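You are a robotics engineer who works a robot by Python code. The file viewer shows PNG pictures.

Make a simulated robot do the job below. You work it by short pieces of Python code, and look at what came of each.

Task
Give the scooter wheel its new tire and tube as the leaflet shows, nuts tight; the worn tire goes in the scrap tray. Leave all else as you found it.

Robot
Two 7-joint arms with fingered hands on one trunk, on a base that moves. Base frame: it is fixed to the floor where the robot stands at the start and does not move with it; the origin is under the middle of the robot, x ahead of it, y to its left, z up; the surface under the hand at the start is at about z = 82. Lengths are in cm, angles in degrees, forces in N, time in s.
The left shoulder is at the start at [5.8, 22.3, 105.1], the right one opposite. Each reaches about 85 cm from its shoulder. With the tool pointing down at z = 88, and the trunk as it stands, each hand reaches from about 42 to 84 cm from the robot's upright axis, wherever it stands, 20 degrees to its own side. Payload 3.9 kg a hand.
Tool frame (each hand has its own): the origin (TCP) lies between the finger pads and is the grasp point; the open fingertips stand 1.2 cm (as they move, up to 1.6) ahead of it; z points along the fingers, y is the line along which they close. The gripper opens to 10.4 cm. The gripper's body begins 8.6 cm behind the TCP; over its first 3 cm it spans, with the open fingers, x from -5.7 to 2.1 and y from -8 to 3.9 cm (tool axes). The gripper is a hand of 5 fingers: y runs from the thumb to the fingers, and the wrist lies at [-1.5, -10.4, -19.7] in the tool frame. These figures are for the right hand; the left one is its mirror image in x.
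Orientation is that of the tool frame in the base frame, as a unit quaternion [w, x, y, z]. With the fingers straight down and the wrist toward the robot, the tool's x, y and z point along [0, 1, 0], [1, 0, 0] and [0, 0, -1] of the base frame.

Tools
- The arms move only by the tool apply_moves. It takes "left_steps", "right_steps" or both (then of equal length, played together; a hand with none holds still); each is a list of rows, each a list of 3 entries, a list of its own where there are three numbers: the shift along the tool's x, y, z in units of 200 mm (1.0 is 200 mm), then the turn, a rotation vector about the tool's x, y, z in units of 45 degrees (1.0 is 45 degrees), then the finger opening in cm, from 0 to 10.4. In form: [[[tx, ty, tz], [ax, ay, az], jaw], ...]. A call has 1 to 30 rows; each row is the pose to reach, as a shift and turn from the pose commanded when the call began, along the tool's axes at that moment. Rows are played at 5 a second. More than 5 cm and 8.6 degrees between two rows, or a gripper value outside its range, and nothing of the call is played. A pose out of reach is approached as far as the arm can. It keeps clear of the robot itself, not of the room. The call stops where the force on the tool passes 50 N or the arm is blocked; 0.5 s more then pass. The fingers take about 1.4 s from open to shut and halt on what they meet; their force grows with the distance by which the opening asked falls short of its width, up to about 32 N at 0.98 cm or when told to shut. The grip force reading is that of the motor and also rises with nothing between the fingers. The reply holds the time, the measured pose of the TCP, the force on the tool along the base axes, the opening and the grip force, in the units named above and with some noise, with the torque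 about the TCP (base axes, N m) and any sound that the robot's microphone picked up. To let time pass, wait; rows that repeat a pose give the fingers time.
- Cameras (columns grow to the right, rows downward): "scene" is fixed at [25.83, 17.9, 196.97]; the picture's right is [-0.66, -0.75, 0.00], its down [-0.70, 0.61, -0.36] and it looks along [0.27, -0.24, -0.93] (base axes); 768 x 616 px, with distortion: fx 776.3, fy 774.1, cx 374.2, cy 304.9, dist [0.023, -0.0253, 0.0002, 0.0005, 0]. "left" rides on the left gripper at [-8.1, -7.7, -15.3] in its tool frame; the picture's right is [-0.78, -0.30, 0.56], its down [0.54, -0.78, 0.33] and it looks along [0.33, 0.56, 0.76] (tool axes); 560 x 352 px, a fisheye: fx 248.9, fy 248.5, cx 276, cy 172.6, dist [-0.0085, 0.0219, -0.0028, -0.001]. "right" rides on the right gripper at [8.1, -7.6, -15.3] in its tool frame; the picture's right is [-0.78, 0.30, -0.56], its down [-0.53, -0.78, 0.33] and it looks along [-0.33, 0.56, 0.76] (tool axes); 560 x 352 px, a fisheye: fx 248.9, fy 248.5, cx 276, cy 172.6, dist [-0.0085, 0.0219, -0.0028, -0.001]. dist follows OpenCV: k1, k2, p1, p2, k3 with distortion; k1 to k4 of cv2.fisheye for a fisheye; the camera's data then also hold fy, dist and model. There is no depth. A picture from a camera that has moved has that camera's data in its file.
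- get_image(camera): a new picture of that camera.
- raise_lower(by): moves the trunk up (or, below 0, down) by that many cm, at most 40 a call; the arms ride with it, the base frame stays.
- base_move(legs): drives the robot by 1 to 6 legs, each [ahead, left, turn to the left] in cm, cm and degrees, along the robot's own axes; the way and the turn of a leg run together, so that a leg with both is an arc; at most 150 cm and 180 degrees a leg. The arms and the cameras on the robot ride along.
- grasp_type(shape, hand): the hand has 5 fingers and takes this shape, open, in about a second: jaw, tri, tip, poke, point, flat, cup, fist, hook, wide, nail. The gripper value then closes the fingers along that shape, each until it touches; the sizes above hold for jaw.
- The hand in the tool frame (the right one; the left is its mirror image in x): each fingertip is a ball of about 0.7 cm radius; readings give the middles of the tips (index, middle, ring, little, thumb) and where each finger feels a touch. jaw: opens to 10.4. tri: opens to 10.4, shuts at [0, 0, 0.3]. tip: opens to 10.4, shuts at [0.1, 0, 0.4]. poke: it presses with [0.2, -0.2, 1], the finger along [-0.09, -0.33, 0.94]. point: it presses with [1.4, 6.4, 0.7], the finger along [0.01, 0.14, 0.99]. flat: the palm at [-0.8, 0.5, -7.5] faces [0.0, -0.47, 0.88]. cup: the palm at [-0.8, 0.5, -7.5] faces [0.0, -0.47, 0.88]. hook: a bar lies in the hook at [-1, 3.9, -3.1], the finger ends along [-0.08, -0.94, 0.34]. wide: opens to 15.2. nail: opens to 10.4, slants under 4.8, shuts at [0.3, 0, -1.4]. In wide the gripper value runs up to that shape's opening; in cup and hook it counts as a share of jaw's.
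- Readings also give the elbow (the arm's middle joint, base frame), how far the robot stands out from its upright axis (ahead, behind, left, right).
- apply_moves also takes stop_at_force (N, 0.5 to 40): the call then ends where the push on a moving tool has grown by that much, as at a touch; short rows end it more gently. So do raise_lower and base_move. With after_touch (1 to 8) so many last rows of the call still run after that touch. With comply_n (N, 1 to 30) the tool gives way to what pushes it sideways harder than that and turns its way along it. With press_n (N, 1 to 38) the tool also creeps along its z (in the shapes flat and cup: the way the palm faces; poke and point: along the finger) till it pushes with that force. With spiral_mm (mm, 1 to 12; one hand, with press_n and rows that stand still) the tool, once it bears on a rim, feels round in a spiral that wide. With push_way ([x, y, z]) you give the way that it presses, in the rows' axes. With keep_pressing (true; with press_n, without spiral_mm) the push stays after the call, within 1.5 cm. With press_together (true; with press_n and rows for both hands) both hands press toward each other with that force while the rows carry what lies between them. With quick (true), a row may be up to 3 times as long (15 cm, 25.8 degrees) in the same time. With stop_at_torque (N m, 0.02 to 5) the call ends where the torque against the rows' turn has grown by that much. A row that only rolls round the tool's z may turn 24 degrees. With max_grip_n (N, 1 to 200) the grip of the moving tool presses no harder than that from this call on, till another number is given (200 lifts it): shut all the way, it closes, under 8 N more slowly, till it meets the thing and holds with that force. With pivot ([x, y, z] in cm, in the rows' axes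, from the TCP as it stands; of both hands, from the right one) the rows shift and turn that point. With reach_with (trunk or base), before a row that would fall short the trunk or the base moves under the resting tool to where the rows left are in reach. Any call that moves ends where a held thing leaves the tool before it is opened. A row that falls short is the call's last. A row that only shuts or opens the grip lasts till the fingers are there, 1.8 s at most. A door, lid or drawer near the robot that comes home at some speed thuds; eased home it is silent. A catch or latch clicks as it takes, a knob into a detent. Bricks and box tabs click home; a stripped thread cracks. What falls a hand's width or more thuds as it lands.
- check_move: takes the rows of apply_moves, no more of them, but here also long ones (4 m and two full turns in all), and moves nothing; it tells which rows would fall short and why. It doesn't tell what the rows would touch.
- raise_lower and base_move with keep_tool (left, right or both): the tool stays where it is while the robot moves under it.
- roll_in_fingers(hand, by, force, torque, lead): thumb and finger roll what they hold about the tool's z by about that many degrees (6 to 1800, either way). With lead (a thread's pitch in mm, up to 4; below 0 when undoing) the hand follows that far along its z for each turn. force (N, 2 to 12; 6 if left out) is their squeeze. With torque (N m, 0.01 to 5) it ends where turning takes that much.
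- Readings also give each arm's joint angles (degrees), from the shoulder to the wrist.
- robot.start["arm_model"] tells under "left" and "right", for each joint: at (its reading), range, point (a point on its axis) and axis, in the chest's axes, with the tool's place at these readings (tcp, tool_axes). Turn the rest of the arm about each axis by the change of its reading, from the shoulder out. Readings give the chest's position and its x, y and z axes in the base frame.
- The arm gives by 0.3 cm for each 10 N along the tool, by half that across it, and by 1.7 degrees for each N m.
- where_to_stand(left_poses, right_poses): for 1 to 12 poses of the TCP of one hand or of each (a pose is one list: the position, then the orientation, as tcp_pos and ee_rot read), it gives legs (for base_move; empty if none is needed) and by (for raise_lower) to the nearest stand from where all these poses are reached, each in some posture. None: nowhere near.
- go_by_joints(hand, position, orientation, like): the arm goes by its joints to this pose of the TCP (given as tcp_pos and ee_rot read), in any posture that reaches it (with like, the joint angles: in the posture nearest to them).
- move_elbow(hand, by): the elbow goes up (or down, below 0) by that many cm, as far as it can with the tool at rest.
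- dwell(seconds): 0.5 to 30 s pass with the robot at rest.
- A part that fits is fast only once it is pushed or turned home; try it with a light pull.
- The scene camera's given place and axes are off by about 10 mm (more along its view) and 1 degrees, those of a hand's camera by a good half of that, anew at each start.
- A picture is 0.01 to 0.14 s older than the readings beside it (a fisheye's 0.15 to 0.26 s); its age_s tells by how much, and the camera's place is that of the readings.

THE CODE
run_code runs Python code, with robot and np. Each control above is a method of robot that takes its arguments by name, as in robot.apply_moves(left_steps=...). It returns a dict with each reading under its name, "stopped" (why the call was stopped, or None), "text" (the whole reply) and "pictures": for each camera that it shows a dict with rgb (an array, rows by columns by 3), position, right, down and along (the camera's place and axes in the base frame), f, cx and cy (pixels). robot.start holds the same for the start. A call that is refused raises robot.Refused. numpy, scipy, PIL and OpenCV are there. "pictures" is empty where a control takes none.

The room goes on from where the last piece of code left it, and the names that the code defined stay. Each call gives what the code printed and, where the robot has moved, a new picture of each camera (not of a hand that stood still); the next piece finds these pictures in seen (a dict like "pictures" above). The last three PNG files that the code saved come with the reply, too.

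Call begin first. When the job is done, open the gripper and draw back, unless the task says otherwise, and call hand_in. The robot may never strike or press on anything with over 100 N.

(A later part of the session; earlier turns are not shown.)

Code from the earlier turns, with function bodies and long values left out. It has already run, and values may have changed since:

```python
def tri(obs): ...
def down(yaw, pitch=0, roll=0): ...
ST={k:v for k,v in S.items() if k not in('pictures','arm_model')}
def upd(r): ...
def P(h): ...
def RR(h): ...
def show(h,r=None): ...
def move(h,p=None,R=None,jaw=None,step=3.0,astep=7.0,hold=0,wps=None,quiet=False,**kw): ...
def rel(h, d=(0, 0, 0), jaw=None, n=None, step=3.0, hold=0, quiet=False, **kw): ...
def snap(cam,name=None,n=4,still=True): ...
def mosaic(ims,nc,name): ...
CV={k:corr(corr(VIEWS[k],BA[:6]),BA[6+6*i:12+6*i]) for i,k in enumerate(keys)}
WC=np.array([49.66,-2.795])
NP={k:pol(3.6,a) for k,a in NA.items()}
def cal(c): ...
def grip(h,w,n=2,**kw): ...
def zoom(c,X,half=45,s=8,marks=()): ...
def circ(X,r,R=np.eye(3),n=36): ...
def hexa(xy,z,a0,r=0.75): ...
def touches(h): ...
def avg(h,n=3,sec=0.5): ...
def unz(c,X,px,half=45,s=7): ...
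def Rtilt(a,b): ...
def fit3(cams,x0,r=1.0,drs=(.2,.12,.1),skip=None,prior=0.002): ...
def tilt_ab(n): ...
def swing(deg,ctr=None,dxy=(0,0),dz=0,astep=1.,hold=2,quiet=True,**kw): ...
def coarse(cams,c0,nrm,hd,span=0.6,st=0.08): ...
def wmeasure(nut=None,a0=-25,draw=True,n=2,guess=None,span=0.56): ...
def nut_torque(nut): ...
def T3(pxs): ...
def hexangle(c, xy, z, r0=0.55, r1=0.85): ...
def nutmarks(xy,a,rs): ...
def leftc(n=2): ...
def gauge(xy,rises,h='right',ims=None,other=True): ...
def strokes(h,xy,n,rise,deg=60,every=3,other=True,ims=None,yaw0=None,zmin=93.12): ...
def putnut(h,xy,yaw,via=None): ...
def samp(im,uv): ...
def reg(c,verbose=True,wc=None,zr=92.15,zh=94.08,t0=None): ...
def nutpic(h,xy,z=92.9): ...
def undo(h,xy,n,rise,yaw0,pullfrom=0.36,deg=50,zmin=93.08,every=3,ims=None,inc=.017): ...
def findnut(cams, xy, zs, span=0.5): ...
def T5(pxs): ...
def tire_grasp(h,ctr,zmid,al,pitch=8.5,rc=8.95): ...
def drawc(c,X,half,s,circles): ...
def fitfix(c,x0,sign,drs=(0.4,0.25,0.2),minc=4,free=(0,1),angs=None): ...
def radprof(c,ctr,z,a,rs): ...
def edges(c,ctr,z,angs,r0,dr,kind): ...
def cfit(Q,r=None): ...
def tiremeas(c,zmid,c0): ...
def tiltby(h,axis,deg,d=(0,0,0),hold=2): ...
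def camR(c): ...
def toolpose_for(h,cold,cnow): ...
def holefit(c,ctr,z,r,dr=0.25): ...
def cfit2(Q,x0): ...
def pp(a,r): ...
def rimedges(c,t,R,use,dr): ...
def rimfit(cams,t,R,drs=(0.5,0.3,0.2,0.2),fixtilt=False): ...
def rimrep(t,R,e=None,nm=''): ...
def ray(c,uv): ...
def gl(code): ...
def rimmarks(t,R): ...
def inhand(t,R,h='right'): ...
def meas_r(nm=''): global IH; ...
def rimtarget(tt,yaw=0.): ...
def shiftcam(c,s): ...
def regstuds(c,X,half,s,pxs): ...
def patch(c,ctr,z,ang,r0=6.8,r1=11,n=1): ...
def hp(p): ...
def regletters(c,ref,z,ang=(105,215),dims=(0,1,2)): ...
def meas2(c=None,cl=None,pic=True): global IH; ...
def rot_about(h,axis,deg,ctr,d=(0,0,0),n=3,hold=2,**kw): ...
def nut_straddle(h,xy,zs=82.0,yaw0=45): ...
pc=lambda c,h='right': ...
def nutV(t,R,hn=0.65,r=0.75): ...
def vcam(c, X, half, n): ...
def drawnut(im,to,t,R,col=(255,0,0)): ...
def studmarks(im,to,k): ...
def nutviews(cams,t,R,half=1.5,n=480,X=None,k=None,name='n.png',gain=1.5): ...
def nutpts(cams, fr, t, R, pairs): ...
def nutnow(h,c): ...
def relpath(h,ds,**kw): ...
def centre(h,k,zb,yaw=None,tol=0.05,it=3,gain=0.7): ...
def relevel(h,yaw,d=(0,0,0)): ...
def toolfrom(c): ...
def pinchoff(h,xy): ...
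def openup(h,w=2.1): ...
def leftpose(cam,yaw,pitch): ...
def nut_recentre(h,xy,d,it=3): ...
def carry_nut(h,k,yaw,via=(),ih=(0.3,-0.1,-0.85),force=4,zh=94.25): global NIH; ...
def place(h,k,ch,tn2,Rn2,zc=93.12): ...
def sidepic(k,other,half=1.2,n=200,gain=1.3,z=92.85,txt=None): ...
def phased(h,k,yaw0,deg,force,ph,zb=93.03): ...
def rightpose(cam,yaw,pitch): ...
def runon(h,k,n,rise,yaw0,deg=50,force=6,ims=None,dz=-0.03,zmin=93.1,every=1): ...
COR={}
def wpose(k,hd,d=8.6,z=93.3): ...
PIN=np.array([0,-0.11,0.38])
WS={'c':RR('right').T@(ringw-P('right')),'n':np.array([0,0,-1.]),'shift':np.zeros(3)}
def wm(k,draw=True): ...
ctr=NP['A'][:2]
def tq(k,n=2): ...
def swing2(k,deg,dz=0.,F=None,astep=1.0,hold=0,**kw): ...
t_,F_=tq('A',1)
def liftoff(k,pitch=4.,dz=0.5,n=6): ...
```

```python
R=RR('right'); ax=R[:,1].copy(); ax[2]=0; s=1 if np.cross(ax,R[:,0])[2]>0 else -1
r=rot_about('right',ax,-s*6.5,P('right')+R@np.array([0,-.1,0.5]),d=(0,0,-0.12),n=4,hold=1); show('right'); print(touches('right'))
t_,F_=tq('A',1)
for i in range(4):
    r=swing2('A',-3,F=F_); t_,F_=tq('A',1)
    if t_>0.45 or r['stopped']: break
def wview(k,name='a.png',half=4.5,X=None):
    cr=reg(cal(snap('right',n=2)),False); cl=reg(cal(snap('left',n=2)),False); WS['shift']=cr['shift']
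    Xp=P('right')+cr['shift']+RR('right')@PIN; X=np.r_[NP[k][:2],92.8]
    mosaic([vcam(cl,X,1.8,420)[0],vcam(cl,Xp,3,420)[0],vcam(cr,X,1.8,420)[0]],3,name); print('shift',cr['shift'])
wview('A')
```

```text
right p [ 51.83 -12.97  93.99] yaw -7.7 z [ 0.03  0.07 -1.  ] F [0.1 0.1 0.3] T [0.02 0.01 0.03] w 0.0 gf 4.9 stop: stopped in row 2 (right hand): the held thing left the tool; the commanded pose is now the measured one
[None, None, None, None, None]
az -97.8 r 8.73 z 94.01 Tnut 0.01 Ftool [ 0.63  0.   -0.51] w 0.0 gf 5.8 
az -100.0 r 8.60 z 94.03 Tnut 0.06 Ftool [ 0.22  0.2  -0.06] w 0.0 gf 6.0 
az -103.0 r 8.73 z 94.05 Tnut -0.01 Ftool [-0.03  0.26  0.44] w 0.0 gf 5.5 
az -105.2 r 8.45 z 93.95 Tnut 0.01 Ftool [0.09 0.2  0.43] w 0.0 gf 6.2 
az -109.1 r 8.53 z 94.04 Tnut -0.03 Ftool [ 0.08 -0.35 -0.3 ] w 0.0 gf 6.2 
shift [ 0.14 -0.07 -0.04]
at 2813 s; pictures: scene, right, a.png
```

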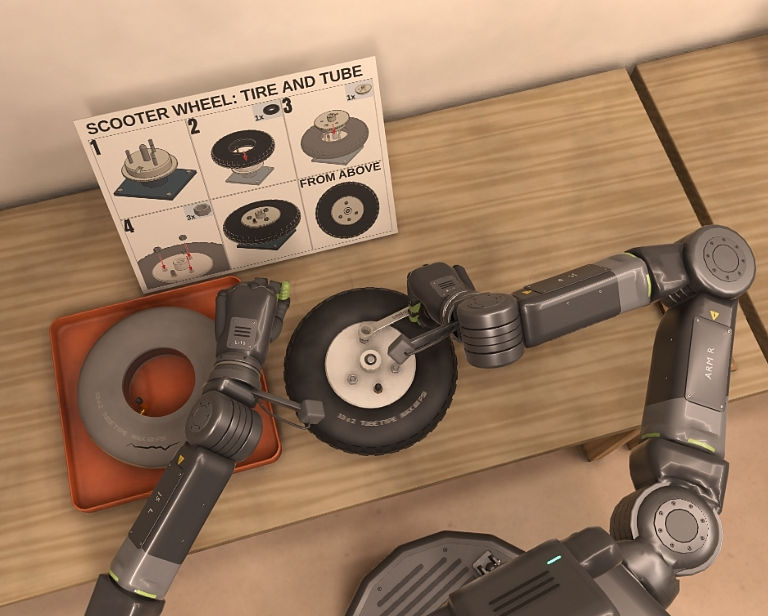

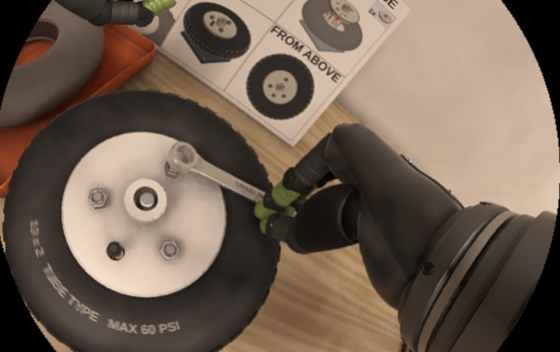

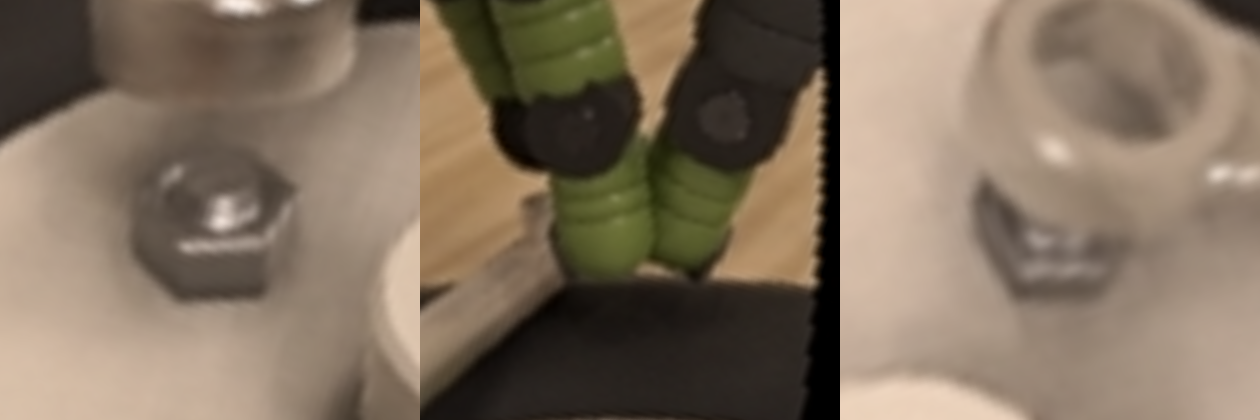

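```python
r=rel('right',(0,0,4),step=0.8,stop_at_force=3)
upd(robot.dwell(seconds=1.0))
cr=reg(cal(snap('right'))); cl=reg(cal(snap('left')))
mosaic([vcam(cr,np.array([52,-11,92.8]),9,700)[0],vcam(cl,np.array([52.5,-9,92.8]),6,700)[0]],2,'a.png')
import linecache
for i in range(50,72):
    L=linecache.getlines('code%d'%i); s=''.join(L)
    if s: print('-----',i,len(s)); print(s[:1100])
```

```text
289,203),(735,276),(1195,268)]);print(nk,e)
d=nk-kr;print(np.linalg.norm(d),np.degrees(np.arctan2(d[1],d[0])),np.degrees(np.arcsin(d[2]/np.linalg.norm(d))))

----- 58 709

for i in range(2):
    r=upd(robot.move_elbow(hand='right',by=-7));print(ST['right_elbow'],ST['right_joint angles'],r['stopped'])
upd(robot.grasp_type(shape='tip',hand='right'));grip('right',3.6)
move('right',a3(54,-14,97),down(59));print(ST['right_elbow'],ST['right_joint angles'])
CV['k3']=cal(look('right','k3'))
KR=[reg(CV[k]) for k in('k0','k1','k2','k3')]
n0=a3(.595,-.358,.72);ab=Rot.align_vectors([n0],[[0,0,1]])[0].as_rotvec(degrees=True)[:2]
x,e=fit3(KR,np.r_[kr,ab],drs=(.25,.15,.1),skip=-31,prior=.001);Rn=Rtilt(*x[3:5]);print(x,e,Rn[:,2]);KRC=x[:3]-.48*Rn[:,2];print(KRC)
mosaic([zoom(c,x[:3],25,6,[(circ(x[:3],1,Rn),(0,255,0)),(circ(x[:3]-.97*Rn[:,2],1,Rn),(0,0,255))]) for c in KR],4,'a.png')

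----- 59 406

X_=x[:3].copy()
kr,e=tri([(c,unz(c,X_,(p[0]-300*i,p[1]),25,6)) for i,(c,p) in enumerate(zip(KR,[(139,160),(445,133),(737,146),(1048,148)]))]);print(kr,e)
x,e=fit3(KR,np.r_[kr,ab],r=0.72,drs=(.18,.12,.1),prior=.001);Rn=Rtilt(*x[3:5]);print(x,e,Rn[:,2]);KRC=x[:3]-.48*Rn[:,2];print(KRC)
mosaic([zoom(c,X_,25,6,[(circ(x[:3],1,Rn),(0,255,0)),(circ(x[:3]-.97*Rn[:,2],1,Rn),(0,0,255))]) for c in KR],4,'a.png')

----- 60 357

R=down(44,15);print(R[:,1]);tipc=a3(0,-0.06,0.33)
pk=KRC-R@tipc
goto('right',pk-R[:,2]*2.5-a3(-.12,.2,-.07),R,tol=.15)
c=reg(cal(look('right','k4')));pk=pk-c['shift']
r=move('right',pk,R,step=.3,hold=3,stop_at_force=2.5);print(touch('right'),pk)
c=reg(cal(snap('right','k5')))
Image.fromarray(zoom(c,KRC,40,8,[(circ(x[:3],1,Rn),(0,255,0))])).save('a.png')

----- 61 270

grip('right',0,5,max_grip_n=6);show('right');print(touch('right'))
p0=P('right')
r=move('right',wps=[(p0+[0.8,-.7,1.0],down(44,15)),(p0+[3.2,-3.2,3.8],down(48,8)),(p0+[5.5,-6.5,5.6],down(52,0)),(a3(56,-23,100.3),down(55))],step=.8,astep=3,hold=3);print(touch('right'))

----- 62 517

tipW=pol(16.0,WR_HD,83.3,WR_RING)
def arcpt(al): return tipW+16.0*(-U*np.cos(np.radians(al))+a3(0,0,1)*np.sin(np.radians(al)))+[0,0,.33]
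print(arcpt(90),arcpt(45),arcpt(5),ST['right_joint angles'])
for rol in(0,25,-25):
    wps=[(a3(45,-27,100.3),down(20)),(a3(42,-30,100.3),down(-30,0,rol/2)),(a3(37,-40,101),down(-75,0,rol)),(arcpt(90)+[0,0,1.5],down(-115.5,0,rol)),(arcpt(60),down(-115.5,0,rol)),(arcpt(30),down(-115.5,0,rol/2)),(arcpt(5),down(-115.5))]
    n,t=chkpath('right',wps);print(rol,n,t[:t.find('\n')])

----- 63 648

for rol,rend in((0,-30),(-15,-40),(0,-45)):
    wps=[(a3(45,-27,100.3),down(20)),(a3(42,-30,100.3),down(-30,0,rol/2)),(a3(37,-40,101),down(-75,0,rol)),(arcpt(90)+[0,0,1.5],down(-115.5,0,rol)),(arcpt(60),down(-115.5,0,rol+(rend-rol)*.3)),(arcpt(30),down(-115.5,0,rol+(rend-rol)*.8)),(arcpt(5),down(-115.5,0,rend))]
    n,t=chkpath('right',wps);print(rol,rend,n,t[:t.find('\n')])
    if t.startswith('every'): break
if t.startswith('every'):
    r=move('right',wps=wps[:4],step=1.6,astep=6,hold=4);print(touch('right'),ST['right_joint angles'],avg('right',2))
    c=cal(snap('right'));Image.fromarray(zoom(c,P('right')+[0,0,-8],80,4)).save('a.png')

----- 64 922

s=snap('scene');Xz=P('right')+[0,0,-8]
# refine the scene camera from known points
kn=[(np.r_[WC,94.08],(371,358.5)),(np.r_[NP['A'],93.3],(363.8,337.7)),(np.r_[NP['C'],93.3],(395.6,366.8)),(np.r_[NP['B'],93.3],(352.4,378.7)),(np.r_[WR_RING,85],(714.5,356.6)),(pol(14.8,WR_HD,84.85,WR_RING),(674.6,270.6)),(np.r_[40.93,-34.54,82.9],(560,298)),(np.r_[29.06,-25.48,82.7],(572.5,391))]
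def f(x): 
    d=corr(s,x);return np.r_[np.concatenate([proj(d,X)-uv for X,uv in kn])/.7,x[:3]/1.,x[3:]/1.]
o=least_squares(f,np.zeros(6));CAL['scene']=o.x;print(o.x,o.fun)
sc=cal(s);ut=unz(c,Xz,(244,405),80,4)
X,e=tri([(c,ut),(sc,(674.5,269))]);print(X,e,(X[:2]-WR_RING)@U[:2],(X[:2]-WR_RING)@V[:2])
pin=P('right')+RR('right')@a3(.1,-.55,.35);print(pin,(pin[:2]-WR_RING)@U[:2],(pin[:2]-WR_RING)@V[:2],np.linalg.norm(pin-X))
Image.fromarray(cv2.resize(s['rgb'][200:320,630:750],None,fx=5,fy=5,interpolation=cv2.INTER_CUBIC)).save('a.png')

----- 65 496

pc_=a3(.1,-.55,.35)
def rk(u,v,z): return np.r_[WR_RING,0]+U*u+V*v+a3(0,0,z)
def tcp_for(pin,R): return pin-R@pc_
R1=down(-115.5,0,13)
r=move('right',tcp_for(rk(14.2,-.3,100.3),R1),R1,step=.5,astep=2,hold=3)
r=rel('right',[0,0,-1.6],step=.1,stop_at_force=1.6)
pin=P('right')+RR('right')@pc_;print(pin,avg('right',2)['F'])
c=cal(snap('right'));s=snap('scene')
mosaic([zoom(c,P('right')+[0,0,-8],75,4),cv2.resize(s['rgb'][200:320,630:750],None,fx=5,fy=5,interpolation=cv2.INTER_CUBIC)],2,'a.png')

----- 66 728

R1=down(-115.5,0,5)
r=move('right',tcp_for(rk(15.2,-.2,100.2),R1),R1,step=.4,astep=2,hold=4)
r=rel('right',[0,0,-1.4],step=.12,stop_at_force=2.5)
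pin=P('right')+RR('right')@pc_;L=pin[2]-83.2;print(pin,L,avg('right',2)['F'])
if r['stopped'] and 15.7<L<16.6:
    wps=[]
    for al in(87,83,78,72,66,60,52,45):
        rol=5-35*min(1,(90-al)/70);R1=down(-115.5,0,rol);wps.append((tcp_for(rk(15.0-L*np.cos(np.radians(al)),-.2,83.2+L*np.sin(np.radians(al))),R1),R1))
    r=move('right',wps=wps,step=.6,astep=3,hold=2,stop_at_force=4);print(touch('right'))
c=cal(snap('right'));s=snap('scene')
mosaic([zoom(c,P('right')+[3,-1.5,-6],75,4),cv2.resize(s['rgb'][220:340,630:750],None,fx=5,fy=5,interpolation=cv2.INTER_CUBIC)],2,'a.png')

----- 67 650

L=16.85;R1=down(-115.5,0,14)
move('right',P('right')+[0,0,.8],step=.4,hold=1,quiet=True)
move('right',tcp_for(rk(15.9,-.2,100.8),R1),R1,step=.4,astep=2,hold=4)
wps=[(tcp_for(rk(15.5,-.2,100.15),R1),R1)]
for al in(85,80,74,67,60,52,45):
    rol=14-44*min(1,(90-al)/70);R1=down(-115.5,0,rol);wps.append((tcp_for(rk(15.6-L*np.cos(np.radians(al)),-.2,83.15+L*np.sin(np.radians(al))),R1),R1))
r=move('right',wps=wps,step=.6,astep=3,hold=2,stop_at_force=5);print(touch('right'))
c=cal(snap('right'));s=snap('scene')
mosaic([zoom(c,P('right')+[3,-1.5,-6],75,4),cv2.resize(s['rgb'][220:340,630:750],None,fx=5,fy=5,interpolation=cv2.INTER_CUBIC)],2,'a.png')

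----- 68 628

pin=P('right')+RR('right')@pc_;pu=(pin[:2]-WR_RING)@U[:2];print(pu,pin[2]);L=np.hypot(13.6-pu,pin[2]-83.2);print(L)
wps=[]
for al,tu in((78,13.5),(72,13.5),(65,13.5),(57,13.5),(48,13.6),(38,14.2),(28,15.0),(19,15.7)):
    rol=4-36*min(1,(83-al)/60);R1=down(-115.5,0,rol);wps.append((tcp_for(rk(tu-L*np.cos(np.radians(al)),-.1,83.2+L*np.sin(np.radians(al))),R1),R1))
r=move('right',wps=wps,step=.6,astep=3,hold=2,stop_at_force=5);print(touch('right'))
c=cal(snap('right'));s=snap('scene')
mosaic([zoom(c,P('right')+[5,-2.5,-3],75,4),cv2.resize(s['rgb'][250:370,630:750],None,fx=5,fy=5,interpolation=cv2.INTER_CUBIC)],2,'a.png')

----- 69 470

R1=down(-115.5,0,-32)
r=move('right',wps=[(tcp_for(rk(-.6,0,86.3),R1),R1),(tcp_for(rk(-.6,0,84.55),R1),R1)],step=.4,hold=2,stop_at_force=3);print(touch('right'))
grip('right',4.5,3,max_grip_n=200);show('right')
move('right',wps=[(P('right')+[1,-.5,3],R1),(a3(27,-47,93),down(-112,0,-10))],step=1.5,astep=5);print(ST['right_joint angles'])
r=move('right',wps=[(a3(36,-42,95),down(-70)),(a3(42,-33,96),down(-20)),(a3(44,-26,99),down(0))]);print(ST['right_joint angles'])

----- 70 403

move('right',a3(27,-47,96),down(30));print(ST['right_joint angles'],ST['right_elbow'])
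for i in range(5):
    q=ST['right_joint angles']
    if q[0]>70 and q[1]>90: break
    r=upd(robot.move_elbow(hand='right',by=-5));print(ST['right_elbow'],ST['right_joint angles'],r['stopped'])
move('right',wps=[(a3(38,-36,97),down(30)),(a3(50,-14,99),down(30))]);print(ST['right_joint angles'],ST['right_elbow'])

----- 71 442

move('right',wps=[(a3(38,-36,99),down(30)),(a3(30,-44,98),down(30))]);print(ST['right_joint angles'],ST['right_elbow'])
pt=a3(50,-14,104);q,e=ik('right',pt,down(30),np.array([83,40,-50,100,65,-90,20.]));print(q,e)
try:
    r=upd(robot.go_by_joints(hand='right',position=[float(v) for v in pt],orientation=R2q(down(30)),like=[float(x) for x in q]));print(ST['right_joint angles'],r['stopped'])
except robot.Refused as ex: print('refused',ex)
at 2821 s; pictures: scene, right, a.png
```

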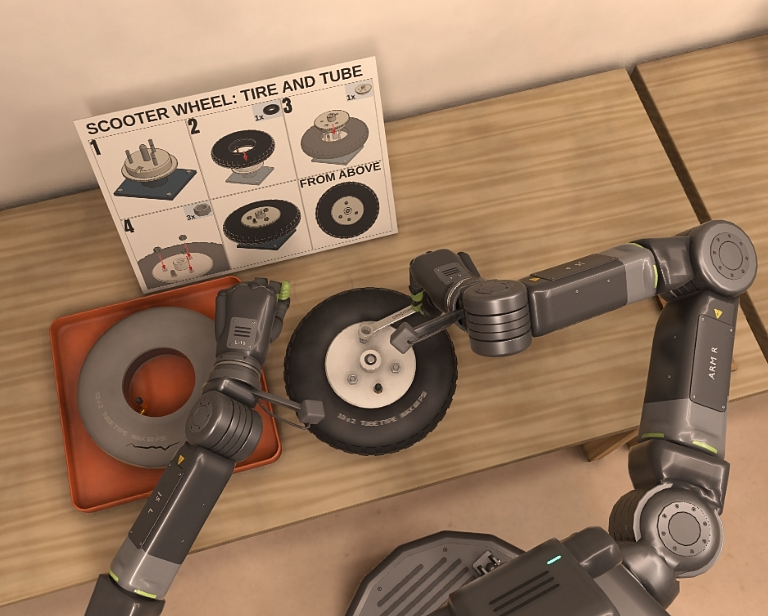

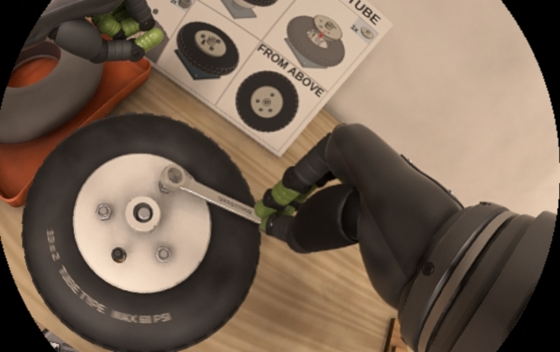

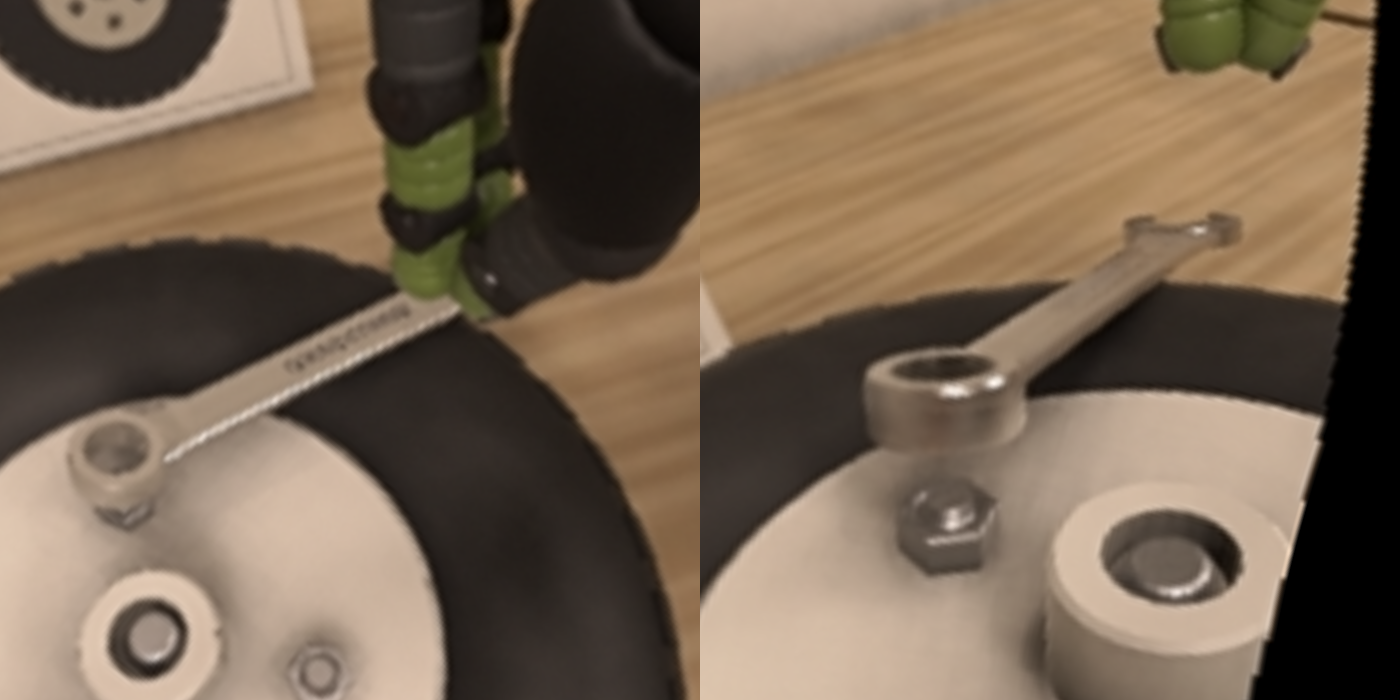

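```python
grip('right',3.0,2)
KV=[cl]
for p,yaw in [((59,-18,99.5),0),((54,-24,99.5),10),((62,-12,100),35)]:
    r=move('right',np.array(p,float),down(yaw),step=2,hold=3,quiet=True); upd(robot.dwell(seconds=0.5)); KV.append(reg(cal(snap('right'))))
n0=np.array([-0.03,-0.22,0.975]); c0=coarse(KV,np.array([53.2,-4.6,94.8]),n0,-98,span=0.72)
x,e=fit3(KV,np.r_[c0,tilt_ab(n0)],drs=(.2,.12,.1),skip=-98,prior=0.001); Rn=Rtilt(*x[3:5]); print(x,e,Rn[:,2])
Xh=np.array([51.3,-16.5,91.8])
mosaic([zoom(c,x[:3],25,7,[(circ(x[:3],1,Rn),(0,255,0)),(circ(x[:3]-.97*Rn[:,2],1,Rn),(0,0,255))]) for c in KV]+[zoom(c,Xh,50,3.5 if False else 3) if False else zoom(c,Xh,35,5) for c in KV],4,'a.png')
```

```text
reg right [ 0.08 -0.03 -0.02] 34 66
reg right [ 0.02  0.11 -0.24] 36 76
reg right [ 0.02 -0.07  0.02] 36 90
[53.1  -4.72 94.83  6.92  0.18] 0.01861930800702427 [ 0.   -0.12  0.99]
at 2832 s; pictures: scene, right, a.png
```

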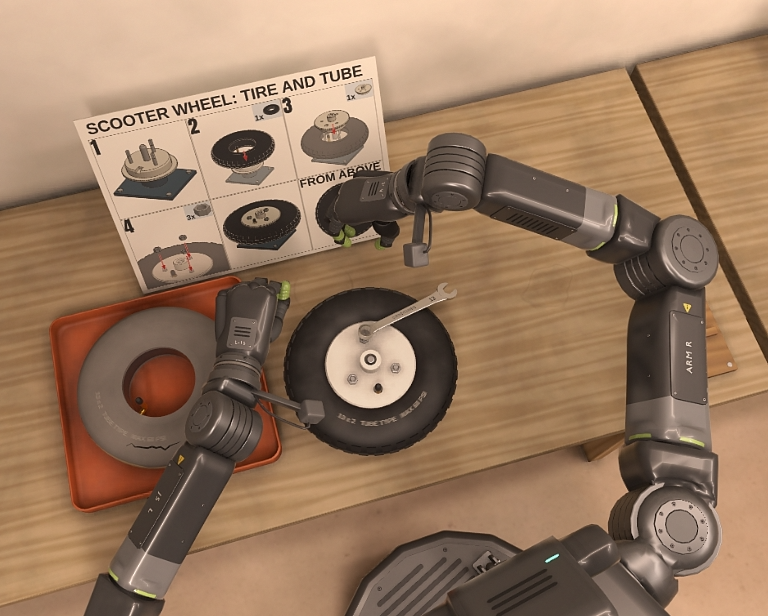

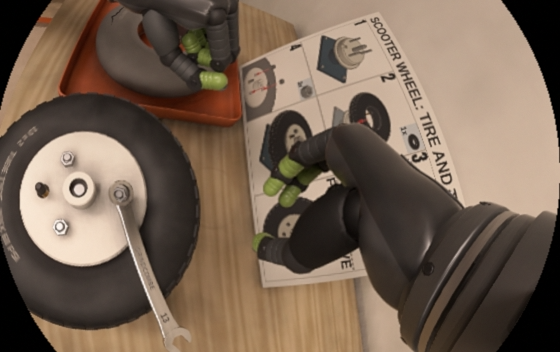

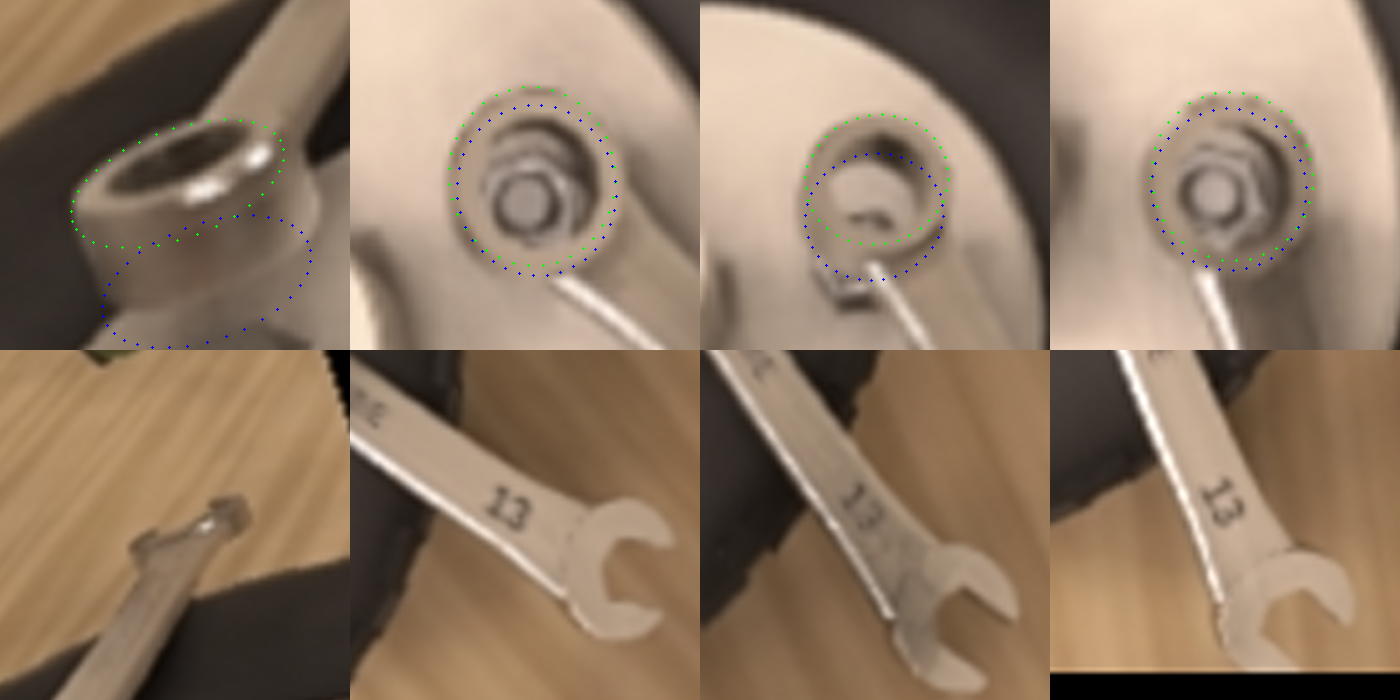

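```python
def T(pxs): return tri([(KV[i],unz(KV[i],Xh,p,35,5)) for i,p in pxs])
m13,e=T([(1,(158,161)),(2,(161,158)),(3,(172,153))]); print(m13,e)
thr,e=T([(1,(253,222)),(2,(235,270)),(3,(222,252))]); print(thr,e)
t1,e=T([(0,(145,184)),(1,(322,196)),(2,(318,270)),(3,(297,275))]); print(t1,e)
t2,e=T([(0,(228,147)),(1,(311,262)),(2,(285,336))]); print(t2,e)
x,e=fit3(KV,np.r_[x[:3],13,0],drs=(.15,.1),skip=-98,prior=0.01); Rn=Rtilt(*x[3:5]); print(x,e)
rc=x[:3]-0.485*Rn[:,2]
for q in (m13,thr):
    d=q-np.array([0,-.05,.22])-rc; print(np.linalg.norm(d),np.degrees(np.arctan2(d[1],d[0])),np.degrees(np.arcsin(d[2]/np.linalg.norm(d))))
# tire profile from the worn/new measurements: sample along the handle
for d_ in (7,8.3,9.6,10.5,11.4):
    u=(m13-np.array([0,-.05,.22])-rc); u/=np.linalg.norm(u); q=rc+u*d_; print(d_,q,np.linalg.norm(q[:2]-WC[:2]))
```

```text
[ 51.42 -16.09  91.71] [0.01, 0.04, 0.03]
[ 51.06 -18.62  90.46] [0.07, 0.12, 0.08]
[ 52.21 -19.95  90.23] [0.2, 0.07, 0.06, 0.09]
[ 50.52 -20.17  90.39] [0.25, 0.21, 0.06]
[53.1  -4.72 94.84  7.17  0.14] 0.018624610091686478
11.851123428643534 -98.41285724671354 -13.985635666162317
14.650482484815052 -98.33102196990077 -16.298981901288734
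7 [ 52.1  -11.38  92.66] 8.925414121743332
8.3 [ 51.92 -12.63  92.35] 10.088456965871753
9.6 [ 51.73 -13.88  92.04] 11.272687777378742
10.5 [ 51.61 -14.74  91.82] 12.101686665874311
11.4 [ 51.48 -15.6   91.6 ] 12.936519188875588
at 2832 s; pictures: none, as the robot has not moved
```

```python
def wframe(hd,slope,roll=0.):
    # slope>0: ring end higher; roll>0: thumb side higher
    dv=np.r_[pp(hd,1),0]; ex=-dv*np.cos(np.radians(slope))+np.array([0,0,np.sin(np.radians(slope))]); ey=np.r_[pp(hd+90,1),0]; ez=np.cross(ex,ey)
    ey2=ey*np.cos(np.radians(roll))+ez*np.sin(np.radians(roll)); return np.c_[ex,ey2,np.cross(ex,ey2)]
Rg=wframe(-98.4,14.5,3); hc=m13+Rg[:,2]*0.24+Rg[:,0]*0.5; print(hc,np.linalg.norm(hc-rc))
PIN=np.array([0,-0.08,0.38]); pg=hc-Rg@PIN
grip('right',3.1,2)
r=move('right',wps=[(pg+[0,-1,6],Rg),(pg-Rg[:,2]*2.2,Rg)],step=1.5,astep=5,hold=3)
upd(robot.dwell(seconds=0.5)); c=reg(cal(snap('right'))); p,R=toolfrom(c); d=pg-Rg[:,2]*1.0-p; print(d)
r=rel('right',d,step=0.4,hold=2,stop_at_force=2.6)
upd(robot.dwell(seconds=0.5)); c=reg(cal(snap('right'))); p,R=toolfrom(c); d=pg-p; print(Rg.T@d)
cl=reg(cal(snap('left')))
mk=[(np.array([hc+Rg[:,0]*s+Rg[:,1]*w-Rg[:,2]*.24 for s in np.arange(-2,11,.5) for w in (-.78,.78)]),(255,0,0))]
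mosaic([zoom(c,hc,50,6,mk),zoom(cl,hc,50,6,mk)],2,'a.png'); print(touches('right'))
```

```text
[ 51.48 -15.55  91.61] 11.343826637661707
right p [ 51.41 -16.36  93.93] yaw -7.9 z [-0.01  0.26 -0.97] F [ 0.6  0.2 -0.2] T [-0.01  0.02  0.  ] w 3.14 gf 0.1 stop: None
reg right [ 0.05 -0.01 -0.21] 36 92
[ 0.07  0.42 -0.94]
right p [ 51.54 -15.82  92.97] yaw -7.9 z [-0.01  0.26 -0.97] F [ 0.4 -0.1 -0.1] T [ 0.   -0.01 -0.01] w 3.14 gf 0.0 stop: None
reg right [ 0.12 -0.08 -0.07] 36 92
[-0.06 -0.04  1.02]
reg left [ 0.01 -0.03 -0.28] 26 42
[None, None, None, None, None]
at 2838 s; pictures: scene, right, a.png
```

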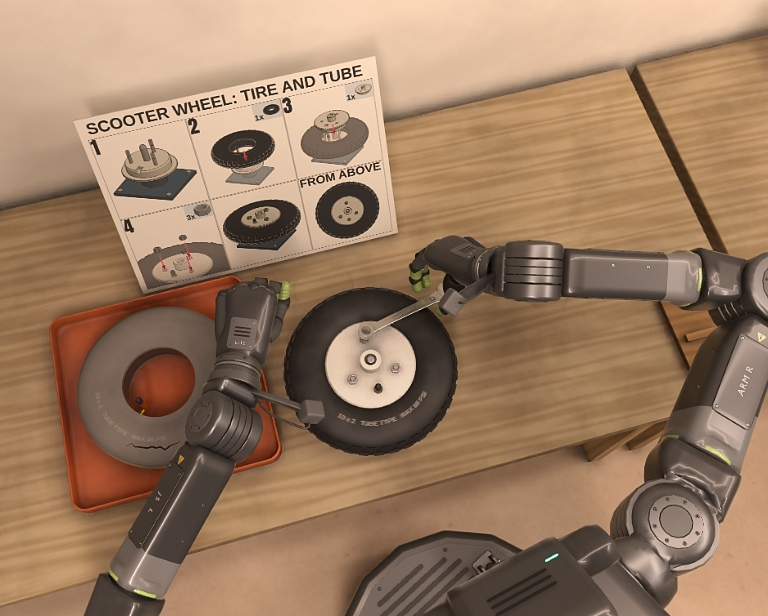

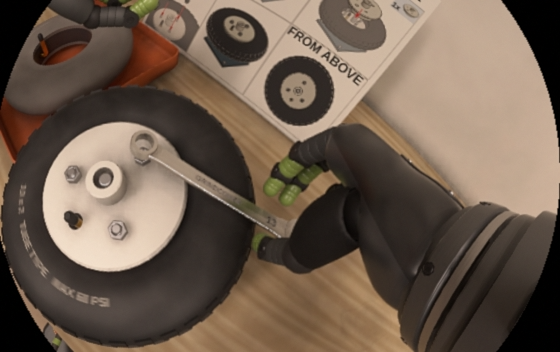

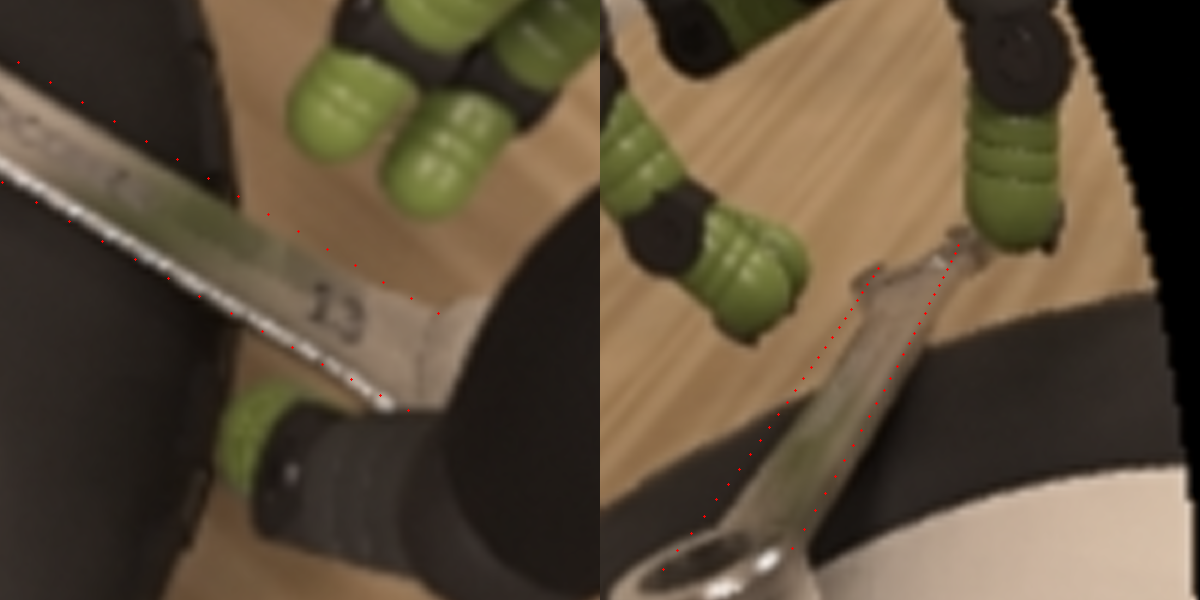

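```python
r=rel('right',Rg@np.array([-0.05,-0.12,1.12]),step=0.3,hold=1,stop_at_force=2.6); print(touches('right'))
c0=reg(cal(snap('right',n=2))); l0=reg(cal(snap('left',n=2)))
if not r['stopped']:
    r=grip('right',0,4,max_grip_n=4); show('right'); a=avg('right',n=2); print(a)
c=reg(cal(snap('right',n=2))); cl=reg(cal(snap('left',n=2)))
mosaic([zoom(c0,hc,50,4,mk),zoom(l0,hc,50,4,mk),zoom(c,hc,50,4,mk),zoom(cl,hc,50,4,mk)],2,'a.png')
```

```text
right p [ 51.49 -15.64  91.96] yaw -7.9 z [-0.01  0.26 -0.97] F [0.7 0.7 0.6] T [ 0.05  0.02 -0.04] w 3.14 gf 0.0 stop: None
[None, None, None, None, None]
reg right [ 0.12 -0.02 -0.04] 34 92
reg left [ 0.   -0.03 -0.28] 26 42
right p [ 51.49 -15.63  91.98] yaw -7.9 z [-0.01  0.26 -0.97] F [ 0.3 -0.7  1.2] T [-0.01  0.01  0.01] w 0.93 gf 3.8 stop: None
{'F': array([ 0.54, -0.22,  0.45]), 'T': array([ 0.  , -0.01, -0.01]), 'touch': [array([0.9 , 0.72, 0.44]), array([-0.93,  0.56,  0.43]), None, None, array([-0.03, -0.87,  0.36])], 'tips': array([[ 0.92,  1.18,  0.44],
       [-0.9 ,  1.18,  0.48],
       [-2.54, -0.6 , -6.15],
       [-3.57, -0.69, -6.73],
       [-0.02, -1.51,  0.28]])}
reg right [ 0.06  0.02 -0.09] 35 88
reg left [ 0.   -0.02 -0.29] 27 42
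at 2842 s; pictures: scene, right, a.png
```

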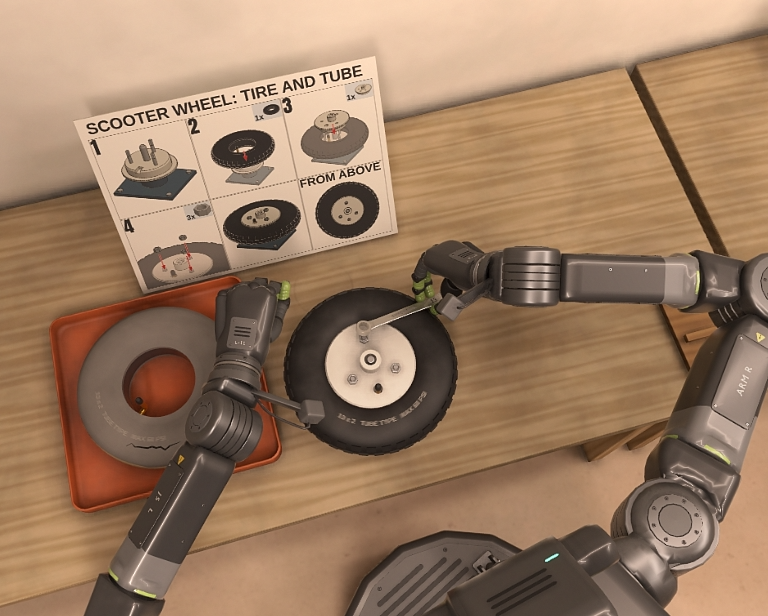

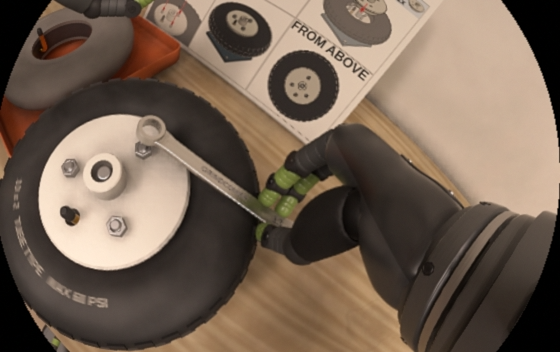

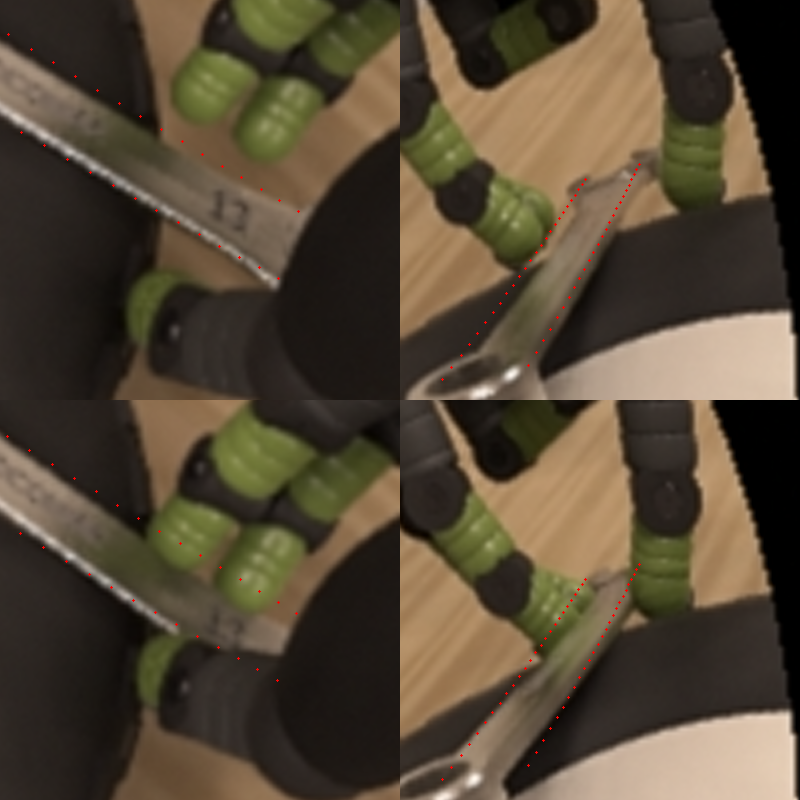

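```python
grip('right',0,2,max_grip_n=6)
def tirez(r):
    q=np.clip((np.asarray(r)-8.95)/3.65,-1,1); return np.where(np.abs(q)<1,89.27+3.0*np.sqrt(1-q*q),-1e3)
def tangent_slope(xy,hd,zr):
    s=np.arange(2,13,.1); best=90
    for w in (-.65,0,.65):
        Q=np.array(xy)[None,:2]+s[:,None]*pp(hd,1)+w*pp(hd+90,1); zt=tirez(np.linalg.norm(Q-WC[:2],axis=1))+0.26
        best=min(best,np.degrees(np.arctan((zr-zt)/s)).min())
    return best
print(tangent_slope(rc,-98.4,rc[2]),[round(tangent_slope(NP['A'],h_,93.95),1) for h_ in (-98,-80,-60,-34)])
WS['c']=np.array([11.35,0.5,-0.1]); WS['n']=np.array([0,0,-1.])
def wm2(k,draw=True,dw=True,span=0.4,guess=None):
    # ring measured by two cameras; pitch taken from the line ring -> pinch
    if dw: upd(robot.dwell(seconds=0.5))
    cr=reg(cal(snap('right',n=2)),False);cl=reg(cal(snap('left',n=2)),False); p,R=toolfrom(cr); WS['shift']=p-P('right'); CV['t']=cr;CV['tl']=cl
    c=p+R@WS['c'] if guess is None else guess; pin=p+R@PIN; nn=R@WS['n']
    for it in range(2):
        dv=pin-(c-.485*nn); dv/=np.linalg.norm(dv); hd=np.degrees(np.arctan2(dv[1],dv[0])); nn=nn-dv*(nn@dv); nn/=np.linalg.norm(nn)
        if it==0: c=coarse([cr,cl],c,nn,hd,span)
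        x,e=fit3([cr,cl],np.r_[c,tilt_ab(nn)],drs=(.15,.1),skip=hd,prior=0.012); c=x[:3]; nn=Rtilt(*x[3:5])[:,2]
    dv=pin-(c-.485*nn); D=np.linalg.norm(dv); dv/=D; hd=np.degrees(np.arctan2(dv[1],dv[0])); nn=nn-dv*(nn@dv); nn/=np.linalg.norm(nn)
    WS['c']=R.T@(c-p); WS['n']=R.T@nn; b=c-.97*nn; slope=-np.degrees(np.arcsin(dv[2])); roll=np.degrees(nn@np.r_[pp(hd+90,1),0])
    hs=np.degrees(np.arcsin(R[2,0])); tz=[None if t is None else round(float(t[2]),2) for t in touches('right')]
    print('zb %.2f'%b[2],'off',b[:2]-NP[k][:2],'hd %.1f slope %.1f (hand %.1f) roll %.1f D %.2f'%(hd,slope,hs,roll,D),'tool',WS['c'],'res %.3f'%e,'tz',tz[0],tz[1],tz[4],'F',ST.get('right_mean force'))
    if draw:
        Rn=Rtilt(*tilt_ab(nn)); mk=[(circ(c,1.0,Rn),(0,255,0)),(circ(b,1.0,Rn),(0,0,255)),(hexa(NP[k][:2],92.93,COR[k]),(255,0,0))]
        mosaic([zoom(cr,c-.5*nn,26,8,mk),zoom(cl,c-.5*nn,30,7,mk)[2:418,2:418]],2,'a.png')
    WS.update(b=b,hd=hd,slope=slope,D=D,p=p,R=R,roll=roll)
    return b,hd
b,hd=wm2('A',span=0.64)
```

```text
13.415744809212518 [np.float64(10.3), np.float64(11.5), np.float64(12.6), np.float64(13.6)]
zb 93.92 off [ 0.62 -0.33] hd -101.6 slope 14.6 (hand 14.6) roll 5.8 D 11.32 tool [11.32  0.5  -0.12] res 0.016 tz 0.46 0.43 0.47 F [0.45, 0.32, 0.16]
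at 2844 s; pictures: scene, a.png
```

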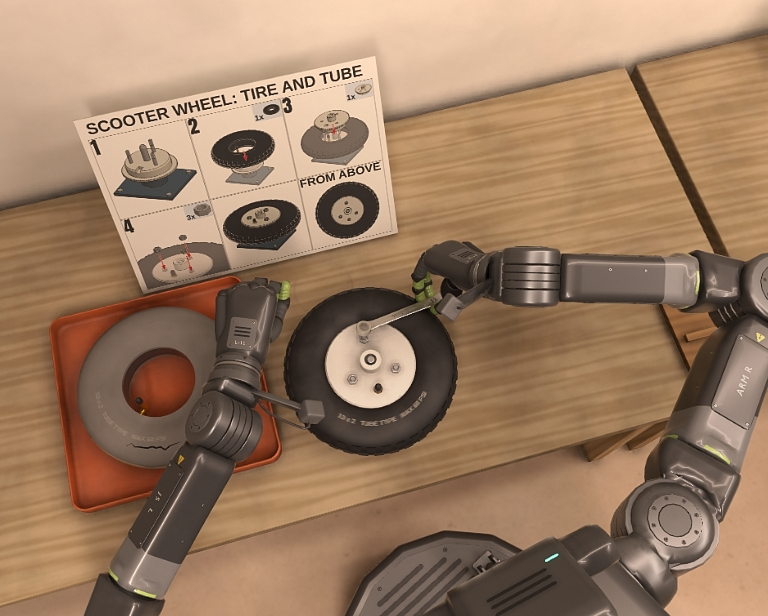

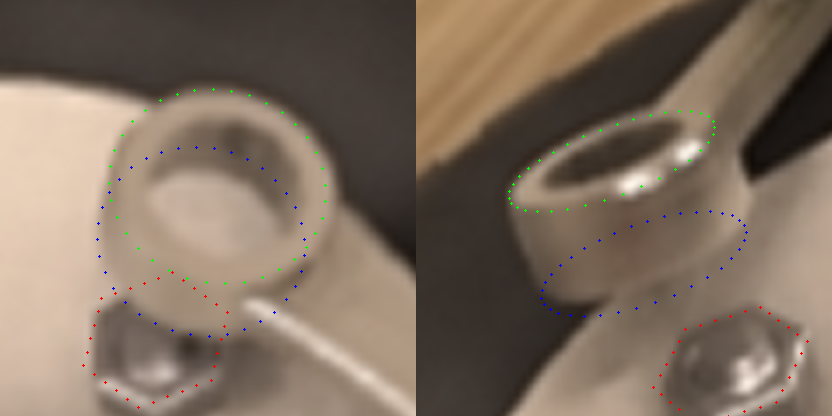

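```python
def wtool(xyb,zb,hd,slope,roll=0.):
    # tool pose (true frame) that puts the ring's bottom centre at xyb,zb; the hand has no roll
    rcT=WS['c']-.485*WS['n']; v=rcT-PIN; v/=np.linalg.norm(v)
    y=np.array([0,1.,0]); y-=v*(y@v); y/=np.linalg.norm(y); Fh=np.c_[v,y,np.cross(v,y)]
    R=wframe(hd,slope,roll)@Fh.T; n=-wframe(hd,slope,roll)[:,2]
    return np.r_[xyb[:2],zb]+.485*n-R@rcT,R
def wgo(poses,step=1.0,astep=2.5,hold=1,**kw):
    wps=[(p-WS['shift'],R) for p,R in (wtool(*q) for q in poses)]
    return move('right',wps=wps,step=step,astep=astep,hold=hold,**kw)
def slidepath(k,h0,h1,zb0,zb1,xy0=None,n=None,dsl=0.):
    xy1=NP[k][:2]; xy0=xy1 if xy0 is None else xy0; n=n or max(2,int(abs(h1-h0)/10)); out=[]
    for i in range(1,n+1):
        t=i/n; s=min(1,2*t); xy=xy0+(xy1-xy0)*s; zb=zb0+(zb1-zb0)*s; h_=h0+(h1-h0)*t
        out.append((xy,zb,h_,tangent_slope(xy,h_,zb+.485)+dsl))
    return out
COR['A']=26
r=wgo(slidepath('A',hd,-35,b[2],93.55,b[:2]),stop_at_force=5,step=1.2)
b,hd=wm2('A',span=0.64)
```

```text
right p [ 62.14 -10.65  91.67] yaw 58.0 z [-0.2   0.14 -0.97] F [0.3 0.5 0.1] T [ 0.   -0.02  0.04] w 0.0 gf 2.4 stop: stopped in row 30 (right hand): the held thing left the tool; the commanded pose is now the measured one
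zb 93.84 off [0.26 0.39] hd -37.0 slope 16.2 (hand 14.4) roll 2.3 D 11.25 tool [11.18  0.92 -0.46] res 0.010 tz None None None F [-0.4, 0.19, 0.05]
at 2852 s; pictures: scene, right, a.png
```

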